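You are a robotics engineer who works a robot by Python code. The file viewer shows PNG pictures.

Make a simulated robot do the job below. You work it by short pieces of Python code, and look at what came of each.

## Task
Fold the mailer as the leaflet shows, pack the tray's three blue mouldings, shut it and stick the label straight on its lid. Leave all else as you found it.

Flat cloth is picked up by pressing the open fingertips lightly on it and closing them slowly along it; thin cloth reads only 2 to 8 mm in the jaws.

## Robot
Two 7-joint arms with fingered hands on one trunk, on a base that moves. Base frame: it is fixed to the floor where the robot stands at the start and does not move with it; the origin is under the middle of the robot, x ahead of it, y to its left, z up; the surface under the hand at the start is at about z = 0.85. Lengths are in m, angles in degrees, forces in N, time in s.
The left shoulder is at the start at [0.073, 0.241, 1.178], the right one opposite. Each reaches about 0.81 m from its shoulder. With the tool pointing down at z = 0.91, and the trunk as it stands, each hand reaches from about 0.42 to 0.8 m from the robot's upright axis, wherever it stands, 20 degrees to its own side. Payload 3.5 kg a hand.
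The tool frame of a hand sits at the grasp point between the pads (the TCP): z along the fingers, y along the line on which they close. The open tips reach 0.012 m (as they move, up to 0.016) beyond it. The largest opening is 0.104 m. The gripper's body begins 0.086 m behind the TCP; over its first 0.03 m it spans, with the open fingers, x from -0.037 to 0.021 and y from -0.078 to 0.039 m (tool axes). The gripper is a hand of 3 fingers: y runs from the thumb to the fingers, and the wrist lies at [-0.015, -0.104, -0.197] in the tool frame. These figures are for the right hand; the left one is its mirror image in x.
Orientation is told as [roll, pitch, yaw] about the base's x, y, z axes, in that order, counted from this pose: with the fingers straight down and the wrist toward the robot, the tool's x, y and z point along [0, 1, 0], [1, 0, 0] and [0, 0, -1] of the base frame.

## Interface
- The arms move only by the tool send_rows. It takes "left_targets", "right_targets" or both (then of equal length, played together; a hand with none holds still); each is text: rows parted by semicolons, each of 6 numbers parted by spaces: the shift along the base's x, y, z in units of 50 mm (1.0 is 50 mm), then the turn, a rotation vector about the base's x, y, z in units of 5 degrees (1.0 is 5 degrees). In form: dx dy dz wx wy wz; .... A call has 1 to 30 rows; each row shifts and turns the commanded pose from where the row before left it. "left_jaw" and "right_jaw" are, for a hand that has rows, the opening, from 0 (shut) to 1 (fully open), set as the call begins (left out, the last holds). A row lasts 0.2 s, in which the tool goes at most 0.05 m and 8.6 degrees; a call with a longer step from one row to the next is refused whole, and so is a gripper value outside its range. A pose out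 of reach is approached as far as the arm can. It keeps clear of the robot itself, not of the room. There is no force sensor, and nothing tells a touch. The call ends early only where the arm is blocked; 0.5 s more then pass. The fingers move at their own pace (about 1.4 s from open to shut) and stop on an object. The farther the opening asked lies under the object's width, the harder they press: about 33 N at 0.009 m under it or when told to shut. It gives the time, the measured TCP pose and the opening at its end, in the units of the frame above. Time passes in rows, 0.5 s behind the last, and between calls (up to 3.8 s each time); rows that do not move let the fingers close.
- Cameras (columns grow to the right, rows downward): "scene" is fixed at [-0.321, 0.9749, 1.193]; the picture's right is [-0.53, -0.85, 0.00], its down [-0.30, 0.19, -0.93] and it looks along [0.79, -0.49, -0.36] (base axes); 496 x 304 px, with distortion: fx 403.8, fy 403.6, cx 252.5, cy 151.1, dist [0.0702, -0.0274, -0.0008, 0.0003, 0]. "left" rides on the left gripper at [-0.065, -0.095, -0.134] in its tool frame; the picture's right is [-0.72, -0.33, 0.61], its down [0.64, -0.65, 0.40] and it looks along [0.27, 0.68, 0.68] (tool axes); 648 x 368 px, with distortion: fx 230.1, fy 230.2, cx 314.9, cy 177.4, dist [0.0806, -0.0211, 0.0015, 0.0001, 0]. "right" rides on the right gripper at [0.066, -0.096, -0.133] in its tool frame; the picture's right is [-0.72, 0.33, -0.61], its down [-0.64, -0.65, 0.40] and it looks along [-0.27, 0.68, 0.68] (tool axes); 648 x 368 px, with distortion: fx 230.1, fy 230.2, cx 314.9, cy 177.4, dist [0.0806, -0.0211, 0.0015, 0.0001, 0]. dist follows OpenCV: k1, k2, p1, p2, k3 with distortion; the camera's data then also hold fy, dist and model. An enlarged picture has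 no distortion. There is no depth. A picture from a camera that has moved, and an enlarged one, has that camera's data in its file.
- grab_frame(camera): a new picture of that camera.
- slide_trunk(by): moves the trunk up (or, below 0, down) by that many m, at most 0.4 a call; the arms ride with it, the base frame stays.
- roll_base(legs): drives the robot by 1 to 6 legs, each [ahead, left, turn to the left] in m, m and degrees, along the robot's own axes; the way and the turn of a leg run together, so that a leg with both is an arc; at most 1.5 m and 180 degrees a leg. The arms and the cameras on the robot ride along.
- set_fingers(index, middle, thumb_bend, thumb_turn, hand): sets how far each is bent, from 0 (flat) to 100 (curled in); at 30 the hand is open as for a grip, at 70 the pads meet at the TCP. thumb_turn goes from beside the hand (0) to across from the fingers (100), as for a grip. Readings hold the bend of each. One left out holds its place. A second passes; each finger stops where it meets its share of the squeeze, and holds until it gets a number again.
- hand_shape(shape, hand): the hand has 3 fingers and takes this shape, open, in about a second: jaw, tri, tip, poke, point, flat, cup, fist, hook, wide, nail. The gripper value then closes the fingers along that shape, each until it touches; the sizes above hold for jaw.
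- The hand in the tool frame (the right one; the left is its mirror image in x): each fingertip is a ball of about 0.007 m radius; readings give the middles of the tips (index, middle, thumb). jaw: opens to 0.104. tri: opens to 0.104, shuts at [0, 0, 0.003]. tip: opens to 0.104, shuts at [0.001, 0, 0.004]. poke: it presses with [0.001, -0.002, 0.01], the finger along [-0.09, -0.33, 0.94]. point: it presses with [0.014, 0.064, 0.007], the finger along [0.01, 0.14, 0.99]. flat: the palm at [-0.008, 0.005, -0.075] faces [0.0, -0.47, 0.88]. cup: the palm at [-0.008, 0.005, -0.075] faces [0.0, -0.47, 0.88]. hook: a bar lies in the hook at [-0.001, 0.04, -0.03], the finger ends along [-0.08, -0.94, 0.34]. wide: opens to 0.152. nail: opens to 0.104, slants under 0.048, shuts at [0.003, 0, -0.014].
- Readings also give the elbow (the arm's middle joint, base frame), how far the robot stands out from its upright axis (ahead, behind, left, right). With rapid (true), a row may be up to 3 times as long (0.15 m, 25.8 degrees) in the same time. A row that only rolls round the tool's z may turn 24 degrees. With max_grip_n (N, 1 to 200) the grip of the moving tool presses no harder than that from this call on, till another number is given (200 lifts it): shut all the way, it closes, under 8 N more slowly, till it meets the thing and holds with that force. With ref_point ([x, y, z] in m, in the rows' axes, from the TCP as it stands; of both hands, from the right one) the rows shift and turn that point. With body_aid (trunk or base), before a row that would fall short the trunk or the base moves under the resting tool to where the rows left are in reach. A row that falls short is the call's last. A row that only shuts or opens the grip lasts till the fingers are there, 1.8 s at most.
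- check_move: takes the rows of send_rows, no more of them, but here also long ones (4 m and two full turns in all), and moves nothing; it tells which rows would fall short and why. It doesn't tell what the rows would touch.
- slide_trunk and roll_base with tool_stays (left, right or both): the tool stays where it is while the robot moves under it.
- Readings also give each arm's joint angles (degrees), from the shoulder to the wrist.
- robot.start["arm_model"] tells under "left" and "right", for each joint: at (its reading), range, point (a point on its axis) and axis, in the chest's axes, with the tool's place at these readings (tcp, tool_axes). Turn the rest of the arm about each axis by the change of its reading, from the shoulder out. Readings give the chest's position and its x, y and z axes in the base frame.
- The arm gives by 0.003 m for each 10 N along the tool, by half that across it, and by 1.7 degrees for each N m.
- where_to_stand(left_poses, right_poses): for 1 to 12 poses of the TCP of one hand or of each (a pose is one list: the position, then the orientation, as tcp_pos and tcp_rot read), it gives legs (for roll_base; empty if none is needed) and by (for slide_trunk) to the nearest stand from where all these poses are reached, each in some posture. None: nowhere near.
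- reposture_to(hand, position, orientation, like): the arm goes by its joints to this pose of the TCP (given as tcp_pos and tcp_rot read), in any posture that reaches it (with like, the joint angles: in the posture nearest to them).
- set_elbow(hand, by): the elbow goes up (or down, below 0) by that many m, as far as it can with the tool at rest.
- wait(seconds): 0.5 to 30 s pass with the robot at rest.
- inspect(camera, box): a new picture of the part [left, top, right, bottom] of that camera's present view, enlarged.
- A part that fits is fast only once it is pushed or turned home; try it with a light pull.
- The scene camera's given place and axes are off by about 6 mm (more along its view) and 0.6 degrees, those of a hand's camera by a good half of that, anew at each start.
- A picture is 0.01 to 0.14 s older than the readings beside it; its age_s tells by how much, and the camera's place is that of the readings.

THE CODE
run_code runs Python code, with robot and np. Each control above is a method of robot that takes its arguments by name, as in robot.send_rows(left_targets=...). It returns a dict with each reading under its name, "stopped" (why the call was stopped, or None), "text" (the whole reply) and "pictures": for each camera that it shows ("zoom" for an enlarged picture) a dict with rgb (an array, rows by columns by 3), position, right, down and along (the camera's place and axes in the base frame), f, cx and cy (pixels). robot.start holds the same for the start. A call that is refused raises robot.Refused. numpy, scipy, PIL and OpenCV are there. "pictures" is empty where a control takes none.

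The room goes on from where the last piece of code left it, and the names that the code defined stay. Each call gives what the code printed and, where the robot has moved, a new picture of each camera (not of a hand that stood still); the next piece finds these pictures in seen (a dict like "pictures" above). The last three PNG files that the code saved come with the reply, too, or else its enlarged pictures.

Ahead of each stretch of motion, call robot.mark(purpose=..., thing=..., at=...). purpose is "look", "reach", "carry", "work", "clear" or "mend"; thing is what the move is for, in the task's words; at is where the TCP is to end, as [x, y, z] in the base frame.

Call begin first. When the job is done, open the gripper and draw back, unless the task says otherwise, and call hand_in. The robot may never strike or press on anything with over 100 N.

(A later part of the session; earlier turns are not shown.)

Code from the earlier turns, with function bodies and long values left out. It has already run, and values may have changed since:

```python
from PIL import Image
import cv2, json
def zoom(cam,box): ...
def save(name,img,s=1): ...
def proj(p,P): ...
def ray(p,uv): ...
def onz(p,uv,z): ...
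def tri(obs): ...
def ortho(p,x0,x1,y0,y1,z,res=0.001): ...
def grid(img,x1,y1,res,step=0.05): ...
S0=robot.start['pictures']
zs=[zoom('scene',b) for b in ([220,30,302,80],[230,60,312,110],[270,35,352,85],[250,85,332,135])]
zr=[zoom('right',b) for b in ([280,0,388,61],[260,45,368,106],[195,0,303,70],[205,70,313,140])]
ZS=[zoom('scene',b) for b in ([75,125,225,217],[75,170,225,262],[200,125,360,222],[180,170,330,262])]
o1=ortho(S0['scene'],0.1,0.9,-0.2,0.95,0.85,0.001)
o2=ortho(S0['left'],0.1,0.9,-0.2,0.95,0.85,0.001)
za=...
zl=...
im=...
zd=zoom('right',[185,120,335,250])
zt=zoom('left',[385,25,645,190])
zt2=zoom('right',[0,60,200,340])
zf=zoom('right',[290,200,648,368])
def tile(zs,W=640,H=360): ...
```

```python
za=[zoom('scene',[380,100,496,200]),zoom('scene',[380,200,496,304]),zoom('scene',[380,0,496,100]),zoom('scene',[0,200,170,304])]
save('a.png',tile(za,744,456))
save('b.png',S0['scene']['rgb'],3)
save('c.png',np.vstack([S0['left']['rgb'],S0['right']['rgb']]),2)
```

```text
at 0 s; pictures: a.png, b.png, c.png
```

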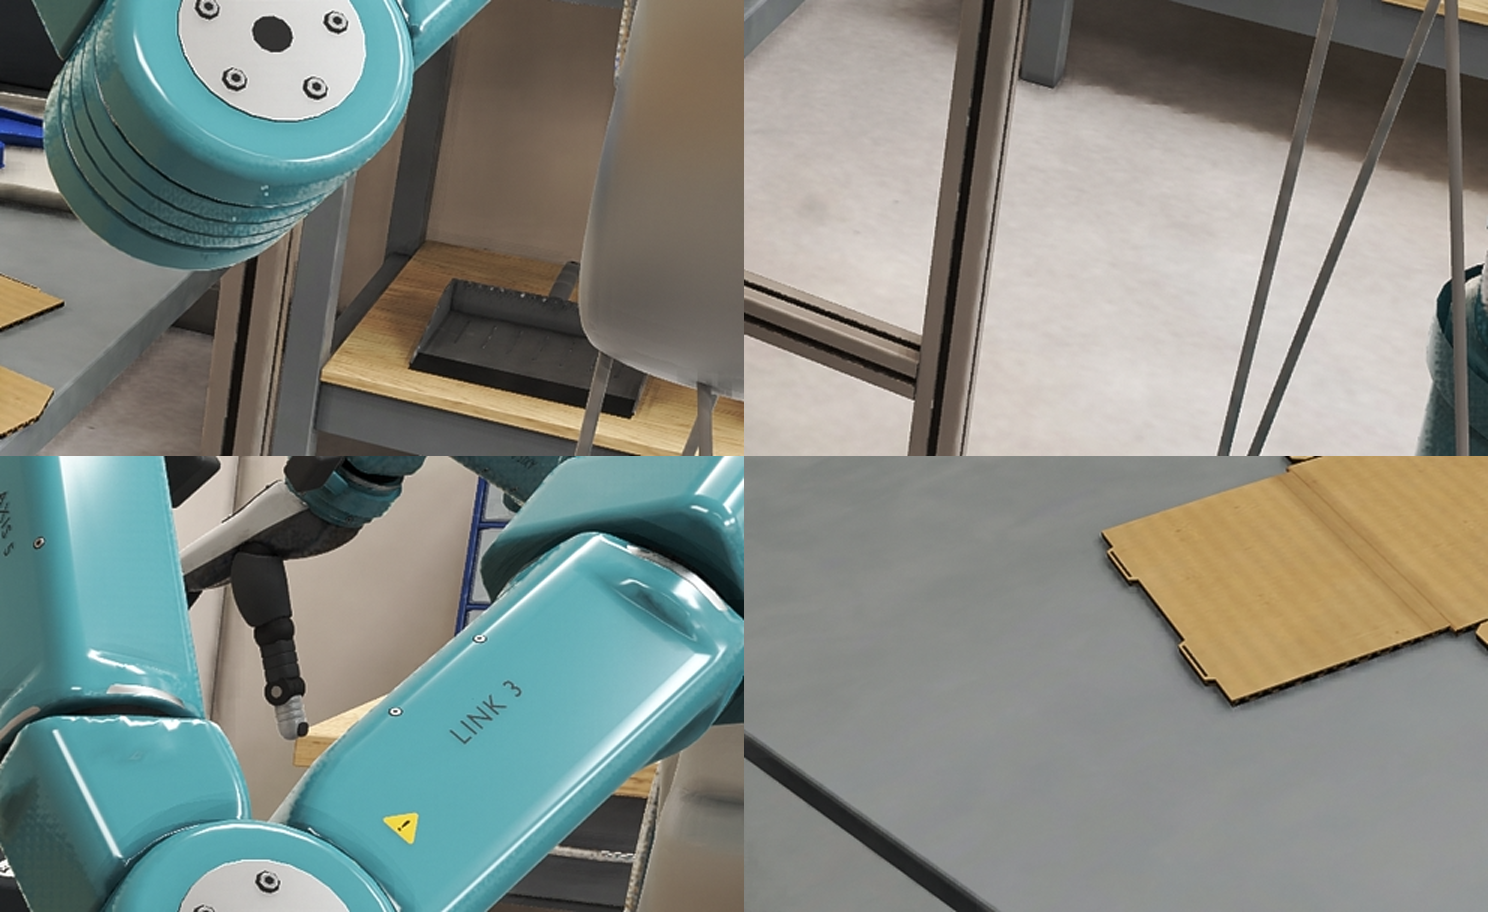

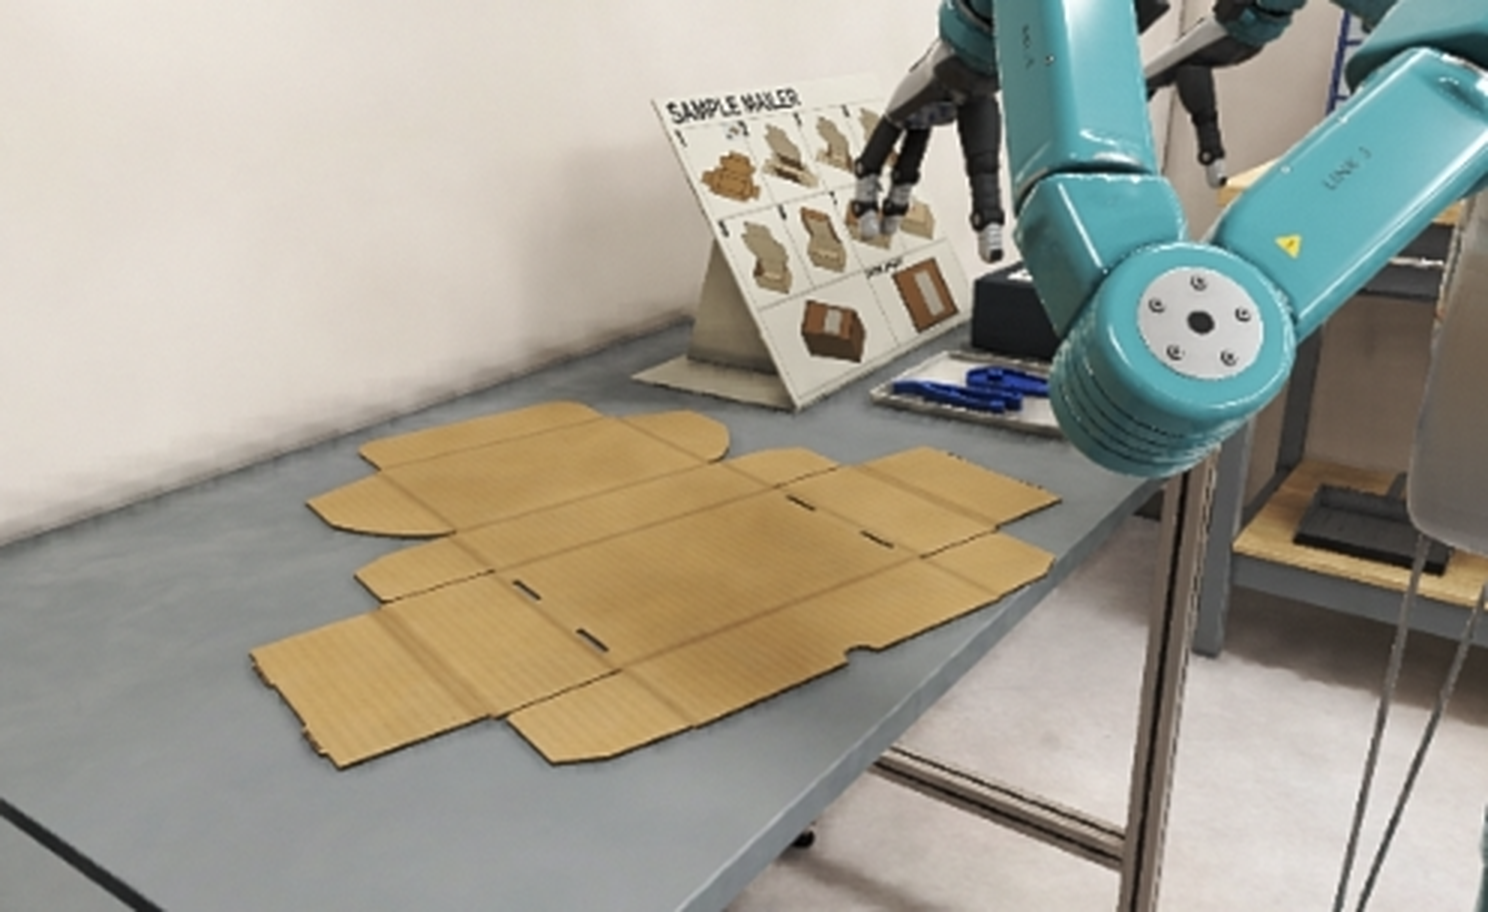

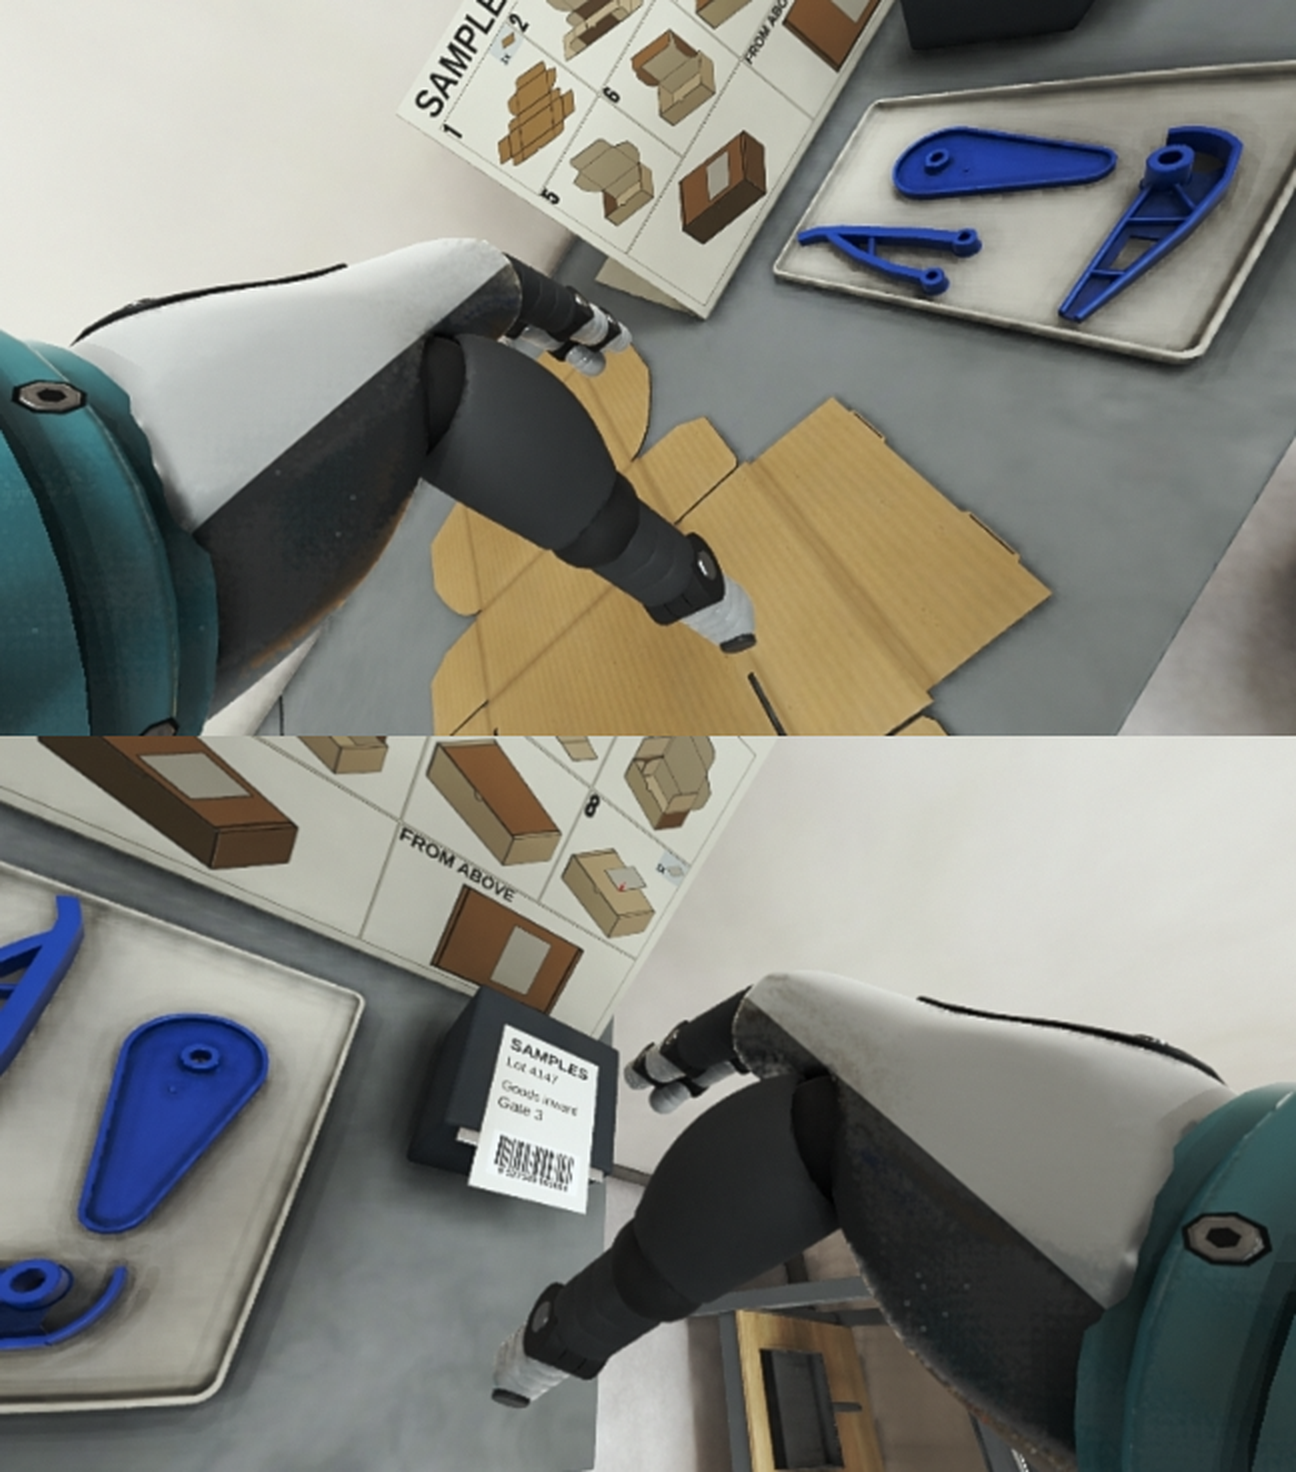

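```python
from scipy.spatial.transform import Rotation as Ro, Slerp
from scipy.optimize import least_squares
np.set_printoptions(precision=4,suppress=True,linewidth=160)
R0=np.array([[0,1,0],[1,0,0],[0,0,-1.]]).T
def Rrpy(r): return Ro.from_euler('xyz',r,degrees=True).as_matrix()@R0
def rpy(R): return Ro.from_matrix(R@R0.T).as_euler('xyz',degrees=True)
def rot(ax,deg): 
    ax=np.array(ax,float);return Ro.from_rotvec(ax/np.linalg.norm(ax)*np.radians(deg)).as_matrix()
AM=robot.start['arm_model']
def rod(a,t):
    K=np.array([[0,-a[2],a[1]],[a[2],0,-a[0]],[-a[1],a[0],0]]);return np.eye(3)+np.sin(t)*K+(1-np.cos(t))*K@K
MD={}
for h in AM:
    m=AM[h];ax=np.array(m['axis']);ax/=np.linalg.norm(ax,axis=1,keepdims=True)
    U,_,V=np.linalg.svd(np.array(m['tool_axes']).T)
    MD[h]=dict(at=np.array(m['at']),rng=np.array(m['range']),pt=np.array(m['point']),ax=ax,tcp=np.array(m['tcp']),R=U@V)
def fk(h,q,chest):
    m=MD[h];R=chest[1].copy();t=chest[0].copy();pts=[];axs=[]
    for i in range(7):
        pts.append(R@m['pt'][i]+t);axs.append(R@m['ax'][i])
        Ri=rod(m['ax'][i],np.radians(q[i]-m['at'][i]))
        t=t+R@(m['pt'][i]-Ri@m['pt'][i]);R=R@Ri
    return R@m['tcp']+t,R@m['R'],np.array(pts),np.array(axs)
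def chest_of(r): return (np.array(r['chest position']),np.array(r['chest axes']).T)
st=robot.start
for h in ('left','right'):
    p,R,pts,_=fk(h,st[h+'_joint angles'],chest_of(st));print(h,p,rpy(R),st[h+'_tcp_pos']);print(pts)
c=chest_of(st);c2=(c[0],c[1].T)
for h in ('left','right'):
    p,R,pts,_=fk(h,st[h+'_joint angles'],c2);print('T',h,p,rpy(R),st[h+'_tcp_pos'])
# corners seen in both the left and the scene picture
zA=zoom('scene',[270,140,360,195]);zB=zoom('left',[320,180,540,305]);zC=zoom('left',[400,260,590,368])
save('a.png',zA['rgb'],2.5);save('b.png',zB['rgb'],2);save('c.png',zC['rgb'],2)
```

```text
left [0.3383 0.4197 1.0421] [ 0.0387 -0.0175 -0.0054] [0.3376, 0.42, 1.0418]
[[0.0738 0.1731 1.1778]
 [0.0738 0.2401 1.1778]
 [0.0636 0.3157 1.1291]
 [0.0612 0.5043 1.0302]
 [0.1258 0.4992 1.0978]
 [0.2337 0.4347 1.2393]
 [0.2668 0.4347 1.1953]]
right [0.4724 0.0312 1.0414] [-0.0165  0.014   0.0122] [0.4728, 0.0306, 1.0421]
[[ 0.0738 -0.1739  1.1778]
 [ 0.0738 -0.2409  1.1778]
 [ 0.1632 -0.2529  1.1714]
 [ 0.3762 -0.2533  1.1638]
 [ 0.3929 -0.1645  1.1878]
 [ 0.3679  0.0161  1.2387]
 [ 0.401   0.0161  1.1947]]
T left [0.3664 0.4197 1.1315] [  0.0404 -17.062   -0.0057] [0.3376, 0.42, 1.0418]
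T right [0.4949 0.0312 1.1702] [ -0.0202 -17.0305   0.0128] [0.4728, 0.0306, 1.0421]
at 0 s; pictures: a.png, b.png, c.png
```

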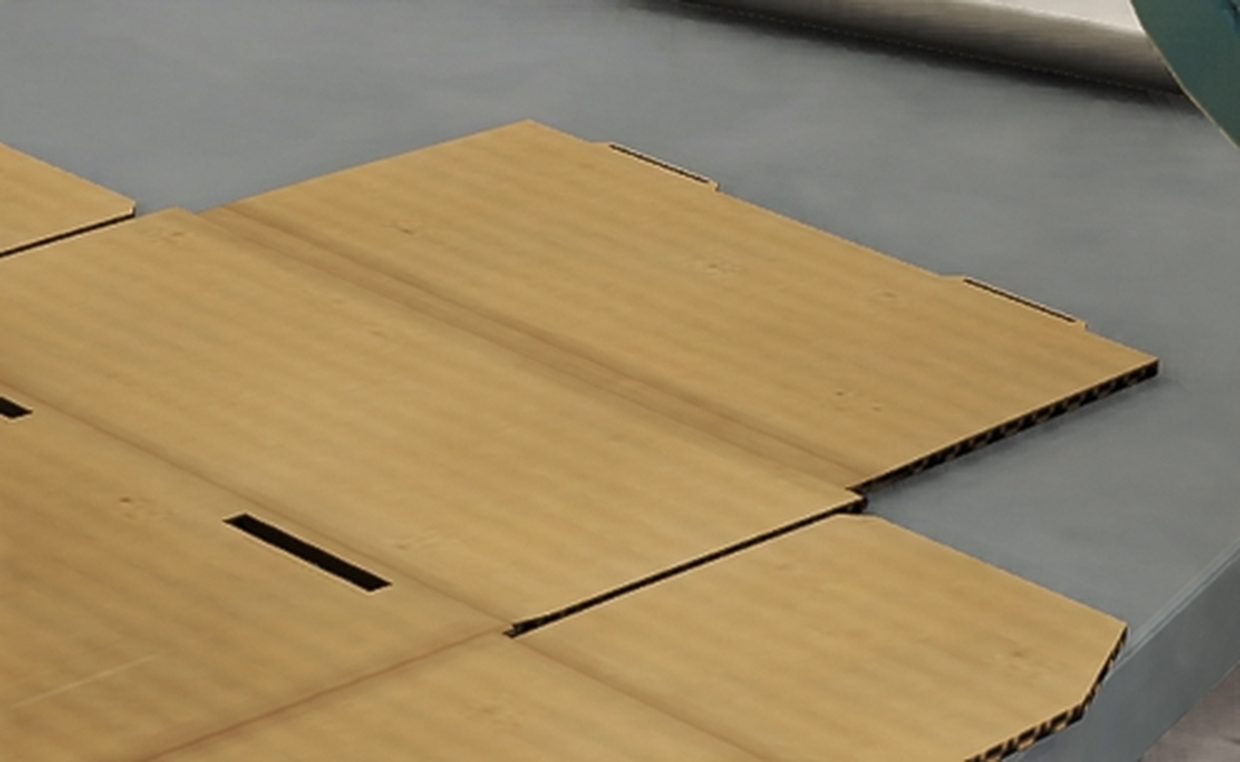

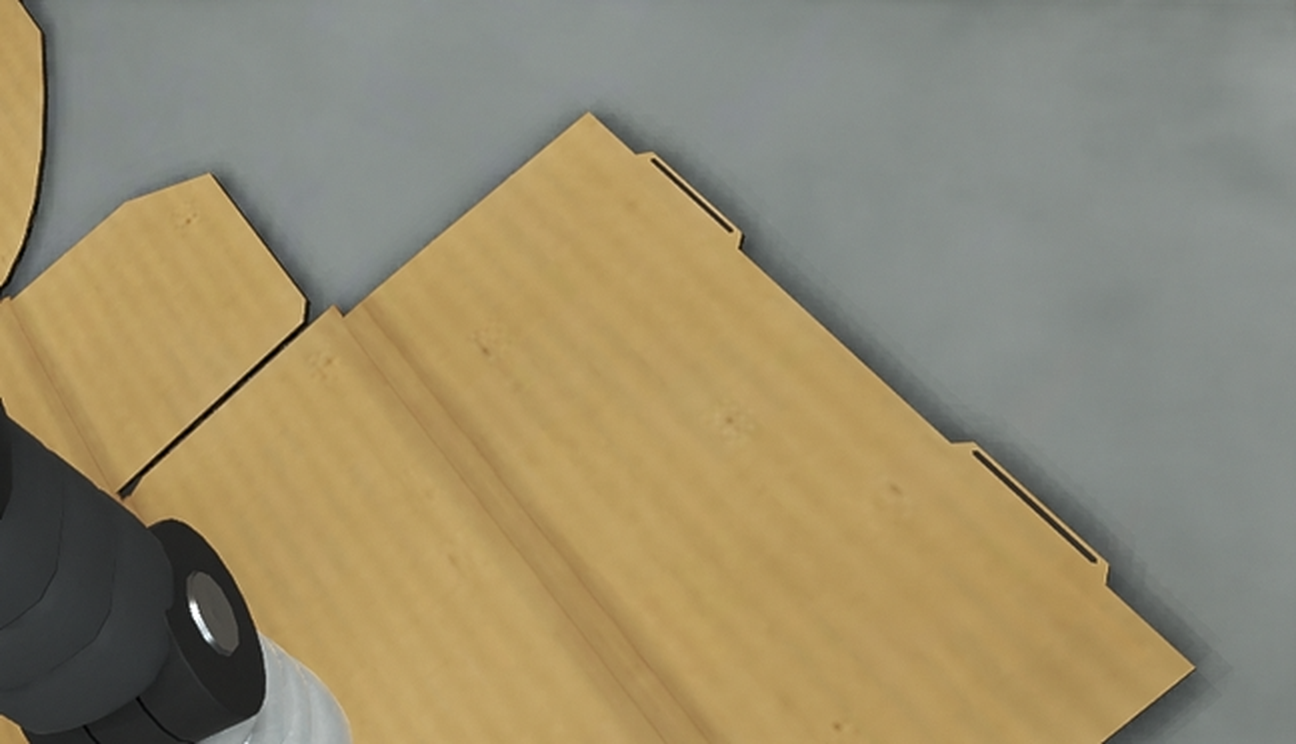

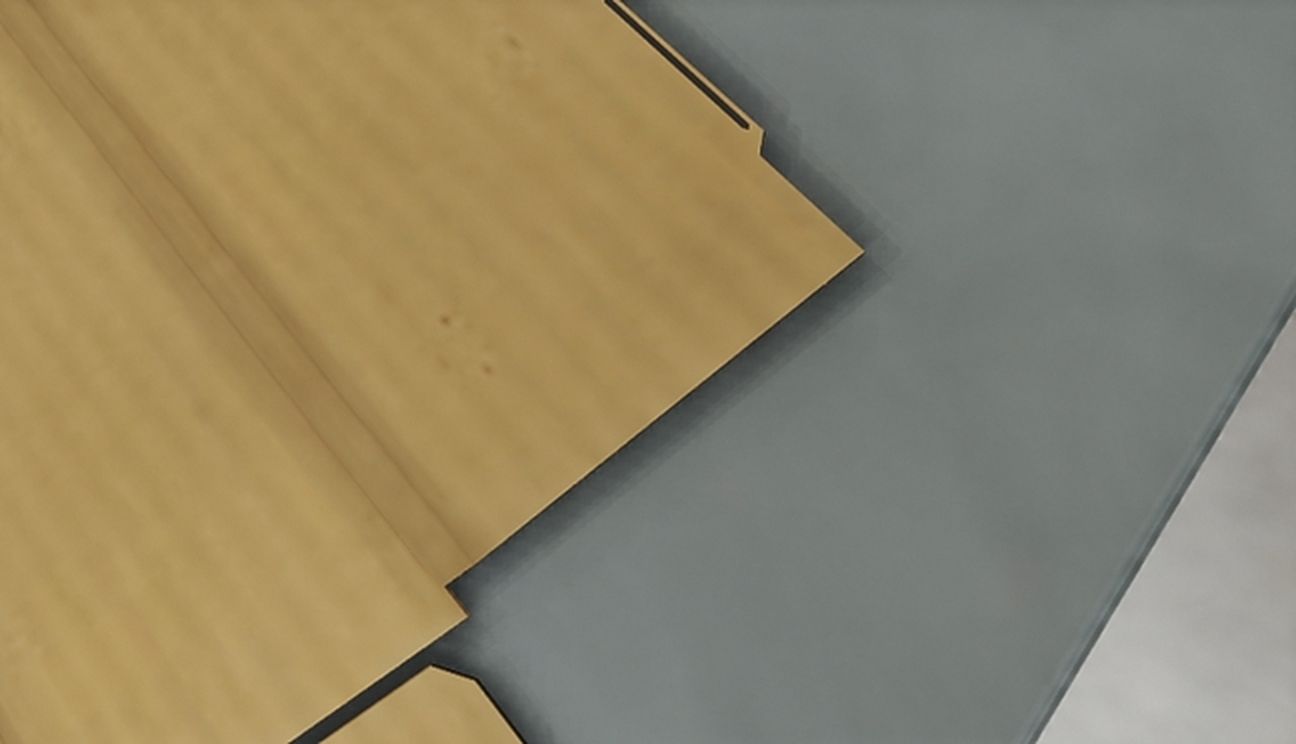

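```python
def un(uv,s): return (np.array(uv,float)+0.5)/s-0.5
pairs=[((529,120),(zB,(589,112))),((1158,360),(zB,(1196,668))),((176,207),(zB,(334,305))),((866,496),(zC,(467,616))),((846,487),(zC,(445,586))),((134,204),(zB,(306,299)))]
for a,(z,b) in pairs:
    X,e=tri([(zA,un(a,2.5)),(z,un(b,2))]);print(X,e, onz(z,un(b,2),0.853)[0],onz(zA,un(a,2.5),0.853)[0])
# ortho mosaic out of sharp enlargements of the scene camera
boxes=[[x,y,x+83,y+51] for x in (78,150,220,280) for y in (128,172,212)]
ZM=[zoom('scene',b) for b in boxes]
def mosaic(zs,x0,x1,y0,y1,z,res):
    acc=None
    for p in zs:
        o=ortho(p,x0,x1,y0,y1,z,res)
        q=dict(p);q['rgb']=np.full_like(p['rgb'],255);q['rgb'][:3]=0;q['rgb'][-3:]=0;q['rgb'][:,:3]=0;q['rgb'][:,-3:]=0
        m=ortho(q,x0,x1,y0,y1,z,res)[...,0]>250
        if acc is None: acc=np.zeros_like(o)
        acc[m]=o[m]
    return acc
M=mosaic(ZM,0.10,0.70,0.32,0.94,0.853,0.0005)
save('a.png',grid(M,0.70,0.94,0.0005))
```

```text
[0.4089 0.3596 0.8399] [array([-0.3, -0.3]), array([0.3, 0.2])] [0.4026 0.3595 0.853 ] [0.3816 0.3824 0.853 ]
[0.2642 0.3457 0.8417] [array([4.4, 0.4]), array([-6.7, -1.9])] [0.2623 0.3449 0.853 ] [0.2467 0.3671 0.853 ]
[0.4074 0.4392 0.8402] [array([-1. , -0.8]), array([1. , 0.4])] [0.4016 0.4364 0.853 ] [0.3802 0.4587 0.853 ]
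[0.2484 0.4234 0.8423] [array([2.9, 0.6]), array([-4.2, -1.8])] [0.2474 0.4205 0.853 ] [0.232  0.4407 0.853 ]
[0.2525 0.4237 0.8423] [array([2.9, 0.6]), array([-4.2, -1.8])] [0.2514 0.4207 0.853 ] [0.236 0.441 0.853]
[0.413  0.4445 0.8403] [array([-1.8, -1.3]), array([1.8, 0.6])] [0.4073 0.4417 0.853 ] [0.385  0.4638 0.853 ]
at 0 s; pictures: a.png
```

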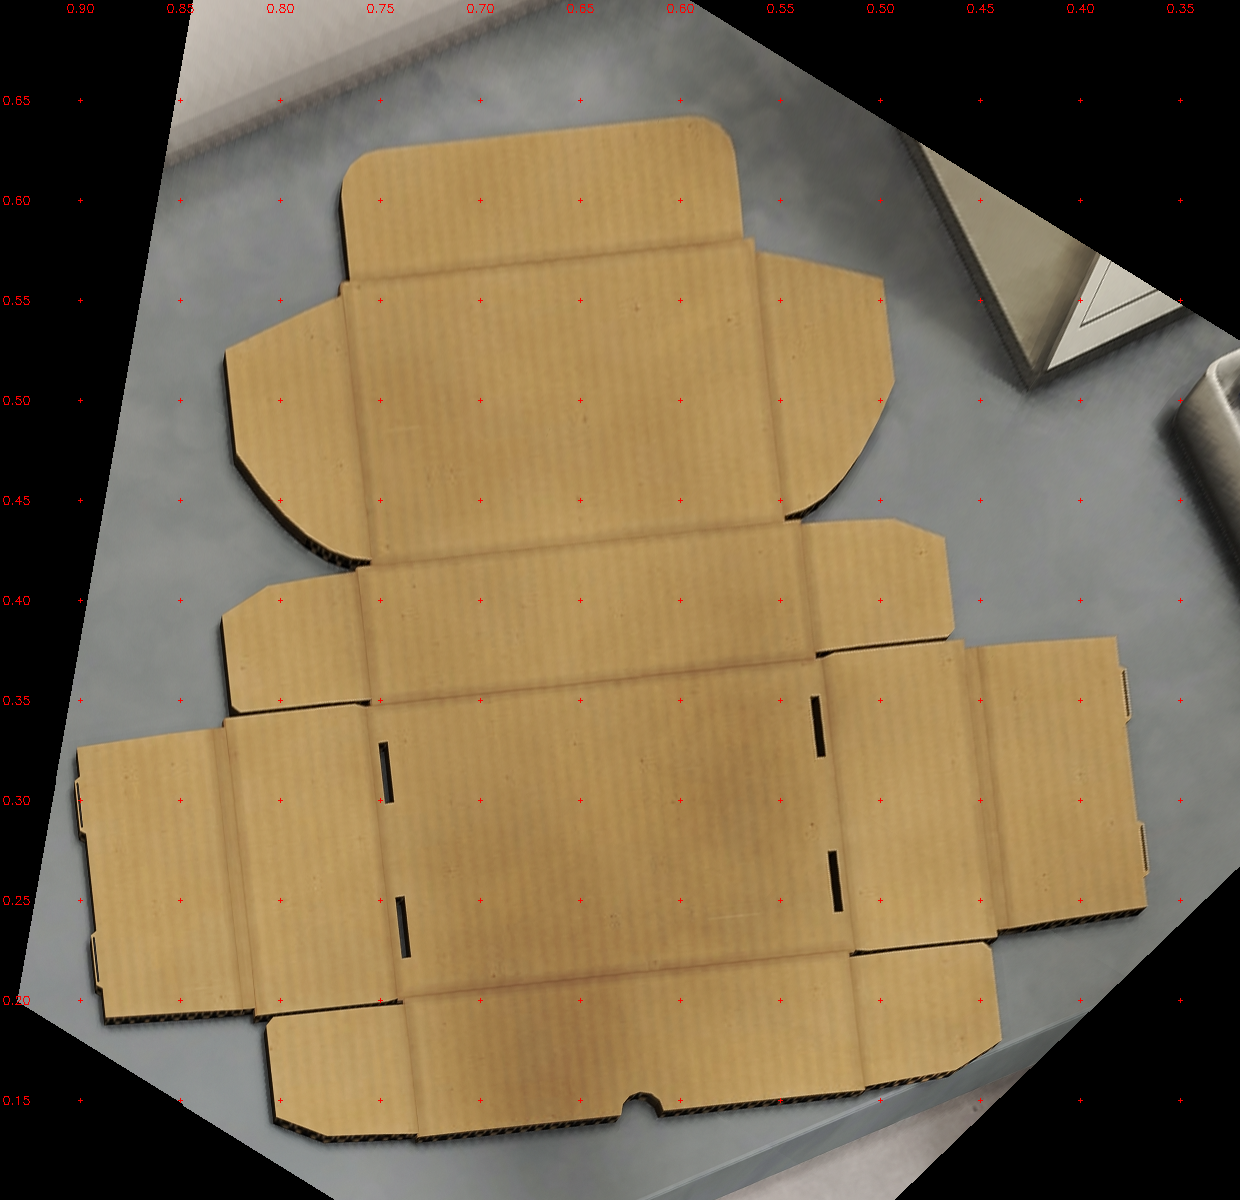

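```python
def ik(h,p,R,chest,q0,iters=60,wmid=0.02):
    m=MD[h];q=np.array(q0,float);lo=m['rng'][:,0]+1;hi=m['rng'][:,1]-1;mid=(lo+hi)/2;half=(hi-lo)/2
    for it in range(iters):
        P,Rc,pts,axs=fk(h,q,chest)
        e=np.r_[p-P,0.25*Ro.from_matrix(R@Rc.T).as_rotvec()]
        J=np.vstack([np.cross(axs,P-pts).T,0.25*axs.T])
        s=(q-mid)/half;w=1/(1+30*np.abs(s)**12)
        JW=J*w;Ji=JW.T@np.linalg.inv(JW@J.T+1e-4*np.eye(6))
        g=-wmid*8*s**5
        dq=Ji@e+(np.eye(7)-Ji@J)@g*(1 if it<iters-8 else 0)
        dq=np.degrees(dq);n=np.abs(dq).max()
        if n>15: dq*=15/n
        q=np.clip(q+dq,lo,hi)
        if it>=iters-8 and np.linalg.norm(e)<1e-4: break
    P,Rc,pts,axs=fk(h,q,chest)
    err=np.linalg.norm(np.r_[p-P,0.25*Ro.from_matrix(R@Rc.T).as_rotvec()])
    return q,err,np.min(np.minimum(q-lo,hi-q)),pts
def chest_at(x,y,hd,dz):
    Rz=rot([0,0,1],hd);c=chest_of(robot.start)
    return (np.array([x,y,0])+Rz@(c[0]+[0.0018,-0.0011,dz]),Rz@c[1])
TH=6.0;BC=np.array([0.305,0.62,0.85])
def Bx(u,v,z): return BC+rot([0,0,1],TH)@np.array([u,v,z])
keys=[('front',(-0.15,-0.03,0.01),(0,-25,0)),('front30',(-0.15,-0.03,0.01),(0,-25,30)),('side',(0,-0.25,0.02),(0,-25,90)),('side70',(0,-0.25,0.02),(0,-25,65)),('pinch',(0,-0.11,0.03),(0,0,90)),('ear',(0,-0.15,0.04),(0,0,0)),('hold',(0,-0.03,0.01),(0,0,30)),('hold90',(0,0.0,0.01),(0,-20,90)),('far',(0.30,0,0.01),(0,0,0)),('wing',(0.2,-0.15,0.01),(0,-25,50)),('top',(0.03,0,0.26),(0,-45,20))]
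qn={'right':[20,30,-20,70,0,0,0],'left':[20,30,20,70,0,0,0]}
for d,dz in ((0.55,0.1),(0.55,0.2),(0.55,0.3),(0.62,0.1),(0.62,0.2),(0.62,0.3)):
    b=Bx(-d,0,0);ch=chest_at(b[0],b[1],TH,dz);print('d',d,'dz',dz)
    for n,p,o in keys:
        best=None
        for q0 in ([20,30,-20,70,-90,60,-60],[40,20,-60,80,-120,90,-90],[20,30,20,70,90,-60,60],[30,50,0,70,0,0,0]):
            q,e,mg,pts=ik('right',Bx(*p),Rrpy([o[0],o[1],o[2]+TH]),ch,q0)
            sc=e*1000-min(mg,40)/10
            if best is None or sc<best[0]: best=(sc,q,e,mg,pts)
        print('  ',n,np.round(best[1]),'err %.3f'%best[2],'mg %.0f'%best[3],np.round(best[4][3],2))
```

```text
d 0.55 dz 0.1
   front [ -0.   8. -51. 111. -53. -62.  60.] err 0.000 mg 30 [-0.17  0.31  0.98]
   front30 [ -4.  16. -36. 117.  -9. -37.  16.] err 0.000 mg 26 [-0.17  0.26  0.98]
   side [ 66.  23. -54.  11. -59.  90.  61.] err 0.006 mg 8 [0.12 0.26 1.14]
   side70 [ 37.  37. -29.  63. -71.  60.  94.] err 0.000 mg 54 [0.02 0.17 1.07]
   pinch [ 65.  24. -66.  61.  93. -65. -68.] err 0.000 mg 46 [0.11 0.26 1.13]
   ear [ 41.  26. -48.  98.  15. -76.  48.] err 0.000 mg 38 [0.04 0.23 1.05]
   hold [ 45.  14. -52.  83.  24. -62.  20.] err 0.000 mg 36 [0.05 0.3  1.05]
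   hold90 [ 58.   8. -52.  41. 101. -62. -88.] err 0.000 mg 30 [0.1  0.34 1.09]
   far [ 72. -10. -59.  18.  18. -33.  46.] err 0.141 mg 12 [0.12 0.43 1.16]
   wing [  77.   10. -132.   17. -144.  -35. -111.] err 0.049 mg 14 [0.13 0.33 1.15]
   top [ 40.  12. -44. 115. -12. -57.  38.] err 0.000 mg 28 [0.04 0.3  1.03]
d 0.55 dz 0.2
   front [  2.   7. -51.  89. -64. -51.  81.] err 0.000 mg 29 [-0.16  0.31  1.08]
   front30 [ -5.  10. -32.  94.  -9. -16.  10.] err 0.000 mg 32 [-0.18  0.29  1.08]
   side [  61.   17.   -9.    3.   77.  -83. -132.] err 0.050 mg 0 [0.11 0.27 1.22]
   side70 [ 51.  20. -26.  13. -70.  69.  61.] err 0.001 mg 10 [0.08 0.26 1.18]
   pinch [ 59.   9. -54.  30. -93.  63.  89.] err 0.000 mg 27 [0.1  0.33 1.2 ]
   ear [ 32.  17. -41.  82.   4. -60.  42.] err 0.000 mg 39 [0.   0.27 1.12]
   hold [ 41.   7. -52.  62.  21. -43.  14.] err 0.000 mg 29 [0.03 0.33 1.13]
   hold90 [ 62.  -1. -94.  13. -26.  54.  64.] err 0.027 mg 10 [0.09 0.39 1.2 ]
   far [  72.  -10. -120.   14. -123.   19. -112.] err 0.179 mg 11 [0.1  0.43 1.23]
   wing [  68.    5. -133.    9. -138.  -33. -119.] err 0.094 mg 6 [0.11 0.35 1.21]
   top [ 37.  18. -54. 105. -28. -45.  59.] err 0.000 mg 38 [0.02 0.27 1.13]
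d 0.55 dz 0.3
   front [  9.  -1. -53.  55.  97.  45. -68.] err 0.000 mg 21 [-0.13  0.36  1.18]
   front30 [  3.   2. -30.  62.   1.   6.  -2.] err 0.000 mg 24 [-0.15  0.33  1.17]
   side [ 53.  23. -84.  18. -26.  63.  46.] err 0.094 mg 15 [0.07 0.26 1.27]
   side70 [  55.   21. -128.   18. -141.  -53. -141.] err 0.056 mg 15 [0.06 0.26 1.27]
   pinch [ 53.   2. -44.  15. -99.  53.  74.] err 0.041 mg 12 [0.08 0.36 1.28]
   ear [ 32.   9. -40.  54.  -3. -38.  43.] err 0.000 mg 31 [0.   0.32 1.21]
   hold [ 49.  -9. -69.  11.  57. -11. -10.] err 0.010 mg 8 [0.05 0.43 1.26]
   hold90 [  54.   -5. -101.    7.  -14.   48.   53.] err 0.081 mg 4 [0.06 0.4  1.27]
   far [  66.  -10. -126.   13. -135.   15.  -94.] err 0.227 mg 10 [0.09 0.43 1.31]
   wing [  66.    9. -135.   24. -111.  -24. -148.] err 0.151 mg 11 [0.1  0.33 1.3 ]
   top [ 24.   9. -45.  87. -49. -25.  68.] err 0.000 mg 31 [-0.04  0.31  1.19]
d 0.62 dz 0.1
   front [ 12.   7. -50. 103. -43. -62.  60.] err 0.000 mg 29 [-0.17  0.31  0.98]
   front30 [ 10.  15. -37. 107.  -1. -37.  16.] err 0.000 mg 36 [-0.18  0.26  0.98]
   side [ 72.  25. -90.  16. -25.  78.  62.] err 0.051 mg 13 [0.05 0.25 1.15]
   side70 [ 61.  22. -31.  18. -73.  70.  76.] err 0.000 mg 15 [0.04 0.25 1.13]
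   pinch [ 75.   2. -52.  11. -92.  71.  86.] err 0.009 mg 8 [0.07 0.37 1.18]
   ear [ 51.  20. -49.  79.  19. -68.  42.] err 0.000 mg 42 [0.01 0.26 1.08]
   hold [  84.   10. -113.   60. -118.   29. -137.] err 0.000 mg 32 [0.08 0.32 1.19]
   hold90 [ 67.  -2. -42.  16. -83.  64.  80.] err 0.033 mg 13 [0.05 0.38 1.14]
   far [  80.   -9. -115.   15. -114.   22. -124.] err 0.200 mg 12 [0.05 0.42 1.17]
   wing [  80.    8. -133.   18. -143.  -29. -111.] err 0.104 mg 13 [0.07 0.33 1.16]
   top [ 49.  11. -44.  99.  -7. -48.  40.] err 0.000 mg 33 [0.   0.31 1.06]
d 0.62 dz 0.2
   front [ 13.   6. -52.  80. -55. -50.  81.] err 0.000 mg 28 [-0.17  0.32  1.08]
   front30 [  8.  10. -35.  84.  -3. -17.  12.] err 0.000 mg 32 [-0.19  0.29  1.08]
   side [ 57.  19. -30.  18. -83.  76.  61.] err 0.088 mg 15 [0.03 0.26 1.2 ]
   side70 [  65.   21. -131.   14. -146.  -58. -127.] err 0.041 mg 11 [0.03 0.26 1.2 ]
   pinch [  70.   -3.  -30.    3.   69.  -60. -107.] err 0.050 mg 0 [0.06 0.38 1.25]
   ear [ 45.  12. -45.  59.  11. -51.  39.] err 0.000 mg 34 [-0.01  0.3   1.15]
   hold [ 60.  -5. -66.  21.  54. -26.  -4.] err 0.000 mg 17 [0.02 0.4  1.2 ]
   hold90 [ 57.  -2. -40.  18. -85.  55.  73.] err 0.073 mg 15 [0.02 0.38 1.2 ]
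   far [  74.   -6. -114.   17.   41.  -20.   80.] err 0.236 mg 14 [0.05 0.41 1.24]
   wing [  71.    9. -119.   18.   30.   24.   60.] err 0.146 mg 15 [0.05 0.33 1.23]
   top [ 48.  16. -58.  88. -25. -38.  66.] err 0.000 mg 38 [-0.    0.28  1.16]
d 0.62 dz 0.3
   front [ 22.  -4. -58.  40. 103.  43. -62.] err 0.000 mg 18 [-0.13  0.38  1.19]
   front30 [ 17.   1. -35.  48.   8.   8.  -1.] err 0.000 mg 23 [-0.15  0.34  1.18]
   side [ 57.  17. -85.  10. -25.  63.  47.] err 0.133 mg 7 [0.02 0.28 1.28]
   side70 [ 53.  21. -86.  18.  -8.  46.  51.] err 0.093 mg 15 [0.   0.26 1.27]
   pinch [  54.    2.  -43.   18. -102.   50.   78.] err 0.087 mg 15 [0.02 0.35 1.28]
   ear [ 53.  -3. -54.  11.  13. -18.  41.] err 0.010 mg 8 [0.01 0.38 1.28]
   hold [  58.   -7. -112.   15.   89.   -7.    2.] err 0.056 mg 12 [-0.    0.41  1.28]
   hold90 [  59.    3. -103.   24.  -14.   36.   58.] err 0.125 mg 21 [0.02 0.36 1.28]
   far [  68.   -5. -109.   18.   23.  -19.   90.] err 0.283 mg 15 [0.03 0.4  1.32]
   wing [  67.    8. -123.   20.   44.   20.   47.] err 0.201 mg 17 [0.04 0.33 1.31]
   top [ 35.   5. -43.  70. -52. -18.  75.] err 0.000 mg 27 [-0.06  0.33  1.22]
at 0 s; pictures: none, as the robot has not moved
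```

```python
LAST=dict(robot.start);CMD={}
def sync(r,hs=('left','right')):
    for h in hs: CMD[h]=(np.array(r[h+'_tcp_pos'],float),Rrpy(r[h+'_tcp_rot']))
def upd(r):
    for k,v in r.items():
        if k not in('pictures',): LAST[k]=v
    return r
def pose(h,r=None):
    r=r or LAST;return np.array(r[h+'_tcp_pos'],float),Rrpy(r[h+'_tcp_rot'])
def tips(h,r=None):
    r=r or LAST;p,R=pose(h,r);return p+np.array(r[h+'_fingertips'])@R.T
def show(r=None,hs=('left','right')):
    r=r or LAST
    print('t',r.get('t'),'stopped',r.get('stopped'))
    for h in hs:
        p,R=pose(h,r);e=(p-CMD[h][0])*1000
        print(h,p,np.round(r[h+'_tcp_rot'],1),'err mm',np.round(e,1),'deg',np.round(np.degrees(Ro.from_matrix(R@CMD[h][1].T).as_rotvec()),1),'gap',r[h+'_finger_gap'],r[h+'_shape'],r[h+'_bend']);print('   q',r[h+'_joint angles'],'tips',np.round(r[h+'_fingertips'],4).tolist())
def slerp(Ra,Rb,s): return Ro.from_rotvec(Ro.from_matrix(Rb@Ra.T).as_rotvec()*s).as_matrix()@Ra
def seg(a,b,v=0.04,w=7.5,n=None,ease=False):
    d=np.linalg.norm(b[0]-a[0]);an=np.degrees(Ro.from_matrix(b[1]@a[1].T).magnitude())
    k=1.5 if ease else 1
    if n is None: n=max(1,int(np.ceil(k*max(d/v,an/w)-1e-6)))
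    s=np.arange(1,n+1)/n
    if ease: s=s*s*(3-2*s)
    return [(a[0]+(b[0]-a[0])*t,slerp(a[1],b[1],t)) for t in s]
def path(h,wps,v=0.04,w=7.5,start=None):
    cur=start or CMD[h];out=[]
    for wp in wps:
        b=(np.array(wp[0],float),wp[1] if wp[1] is not None else cur[1])
        out+=seg(cur,b,wp[2] if len(wp)>2 else v,w);cur=b
    return out
def rows(start,ps):
    out=[];cur=start
    for p in ps:
        out.append(' '.join('%.5f'%x for x in np.r_[(p[0]-cur[0])/0.05,np.degrees(Ro.from_matrix(p[1]@cur[1].T).as_rotvec())/5]));cur=p
    return '; '.join(out)
def play(left=None,right=None,quiet=False,**kw):
    P={h:list(x) for h,x in (('left',left),('right',right)) if x}
    n=max(len(x) for x in P.values())
    for h in P: P[h]+=[P[h][-1]]*(n-len(P[h]))
    nc=int(np.ceil(n/30));L=int(np.ceil(n/nc))
    for i in range(0,n,L):
        a={h+'_targets':rows(CMD[h],P[h][i:i+L]) for h in P}
        if i==0: a.update(kw)
        r=upd(robot.send_rows(**a))
        for h in P: CMD[h]=P[h][i:i+L][-1]
        if r['stopped']:
            print('STOPPED',r['stopped']);print(r['text'][:700]);break
    if not quiet: show(r,tuple(P))
    return r
def check(left=None,right=None):
    P={h:list(x) for h,x in (('left',left),('right',right)) if x}
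    n=max(len(x) for x in P.values())
    for h in P: P[h]+=[P[h][-1]]*(n-len(P[h]))
    idx=list(range(n)) if n<=30 else sorted(set(np.linspace(0,n-1,30).round().astype(int)))
    r=robot.check_move(**{h+'_targets':rows(CMD[h],[P[h][i] for i in idx]) for h in P});print(r['text'][:900]);return r
sync(LAST)
robot.mark(purpose='reach',thing='mailer',at=[0.34,0.42,1.14])
r=upd(robot.slide_trunk(by=0.1));print(r['text']);sync(r)
pl=seg(CMD['left'],(np.array([0.37,0.25,1.10]),Rrpy([0,0,-30])),ease=True)
check(left=pl)
```

```text
t: 1.8
left_tcp_pos: [0.338, 0.4199, 1.1419]
left_tcp_rot: [0.0, 0.1, 0.0]
left_finger_gap: 0.1038
left_shape: jaw
left_bend: [30.0, 30.0, 30.0, 97.0]
left_fingertips: [[-0.0055, 0.0576, 0.0035], [0.0114, 0.0588, 0.0042], [0.0001, -0.0593, 0.0018]]
left_joint angles: [-1.1, 58.2, 43.0, 135.0, 70.8, -103.3, 20.9]
left_elbow: [0.0555, 0.5063, 1.138]
right_tcp_pos: [0.4724, 0.0304, 1.1408]
right_tcp_rot: [0.1, 0.1, 0.0]
right_finger_gap: 0.1034
right_shape: jaw
right_bend: [30.0, 30.0, 30.0, 97.0]
right_fingertips: [[0.0064, 0.0578, 0.0038], [-0.0108, 0.0588, 0.0034], [-0.0005, -0.0589, 0.0023]]
right_joint angles: [104.1, 9.6, -89.4, 100.6, -117.1, 91.0, -89.3]
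right_elbow: [0.3439, -0.2631, 1.3309]
trunk travel left (down, up): [-0.375, 0.379]
robot x, y, heading: [-0.0017, 0.0011, 0.1]
stands out: [0.548, 0.24, 0.579, 0.313]
chest position: [0.0291, -0.0001, 1.2812]
chest axes: [[0.9971, 0.0, -0.0755], [0.0, 1.0, 0.0], [0.0755, 0.0, 0.9971]]
every row is in reach
left fingertips at the last pose, as now bent (base frame): [[0.417, 0.216, 1.097], [0.427, 0.23, 1.096], [0.319, 0.279, 1.098]]
at 2 s; pictures: scene, right, left
```

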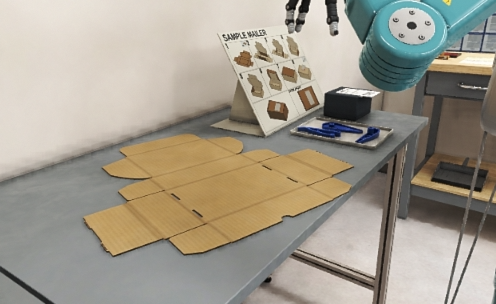

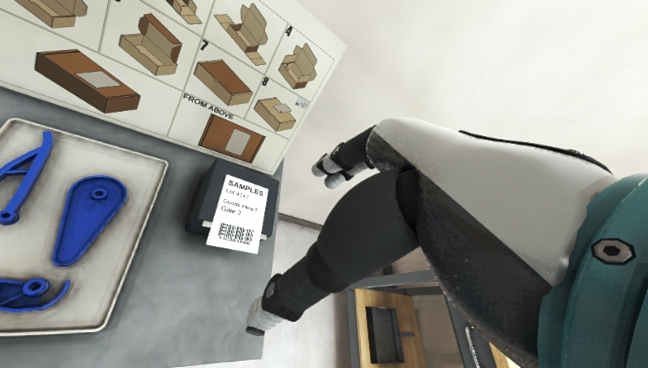

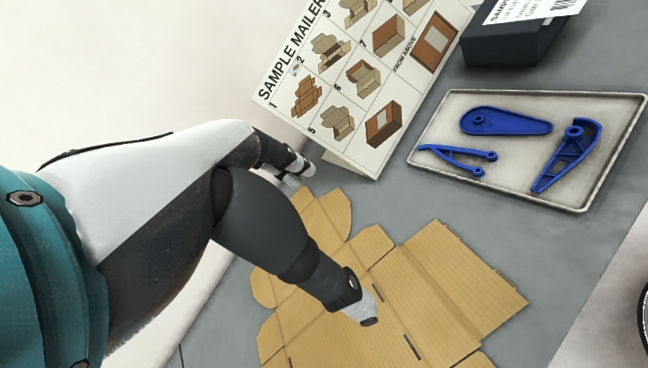

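```python
def tiles(cam,box,w):
    W,H=(496,304) if cam=='scene' else (648,368);h=w*H/W
    nx=max(1,int(np.ceil((box[2]-box[0]-w)/(0.8*w)))+1);ny=max(1,int(np.ceil((box[3]-box[1]-h)/(0.8*h)))+1)
    out=[]
    for x in np.linspace(box[0],max(box[0],box[2]-w),nx):
        for y in np.linspace(box[1],max(box[1],box[3]-h),ny):
            x0=int(min(x,W-w));y0=int(min(y,H-h));out.append(zoom(cam,[x0,y0,int(x0+w),int(y0+h)]))
    return out
V={}
V['L1']=tiles('left',[230,0,648,368],150);V['R1']=tiles('right',[0,0,350,340],150);V['S1']=tiles('scene',[78,20,430,262],100)
S1=dict(seen);print(len(V['L1']),len(V['R1']),len(V['S1']))
def planeview(zs,O,ex,ey,w,h,res):
    a=np.arange(0,w,res);b=np.arange(0,h,res);A,B=np.meshgrid(a,b)
    P=(O+A[...,None]*ex+B[...,None]*ey).reshape(-1,3);acc=np.zeros(A.shape+(3,),np.uint8);best=np.full(A.shape,-1e9)
    for p in zs:
        uv=proj(p,P).reshape(A.shape+(2,)).astype(np.float32);H,W=p['rgb'].shape[:2]
        zz=((P-p['position'])@p['along']).reshape(A.shape)
        m=np.minimum(np.minimum(uv[...,0],W-1-uv[...,0]),np.minimum(uv[...,1],H-1-uv[...,1]));m[zz<=0.02]=-1e9
        ok=(m>1)&(m>best)
        if ok.any():
            o=cv2.remap(p['rgb'],np.clip(uv[...,0],-5,W+5),np.clip(uv[...,1],-5,H+5),cv2.INTER_CUBIC);acc[ok]=o[ok];best[ok]=m[ok]
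    return acc
TL,_=tri([(S1['scene'],(218,33)),(S1['left'],(251,97))]);BL,_=tri([(S1['scene'],(265,136)),(S1['left'],(376,181))]);TR,_=tri([(S1['scene'],(293,25)),(S1['right'],(347,44))])
print(TL,BL,TR)
ex=TR-TL;w=np.linalg.norm(ex);ex/=w;ey=BL-TL;ey-=ex*(ey@ex);h=np.linalg.norm(ey);ey/=h;print(w,h,ex,ey)
save('a.png',planeview(V['R1'],TL-0.02*ex-0.02*ey,ex,ey,w+0.04,h+0.04,0.0003))
save('b.png',planeview(V['L1'],TL-0.02*ex-0.02*ey,ex,ey,w+0.04,h+0.04,0.0003))
LEAF=(TL,ex,ey,w,h)
```

```text
24 15 25
[0.6858 0.4617 1.1054] [0.5429 0.3998 0.8416] [0.8488 0.0908 1.1077]
0.4050976653692519 0.306342832084994 [ 0.4022 -0.9155  0.0057] [-0.4635 -0.209  -0.8611]
at 2 s; pictures: a.png, b.png
```

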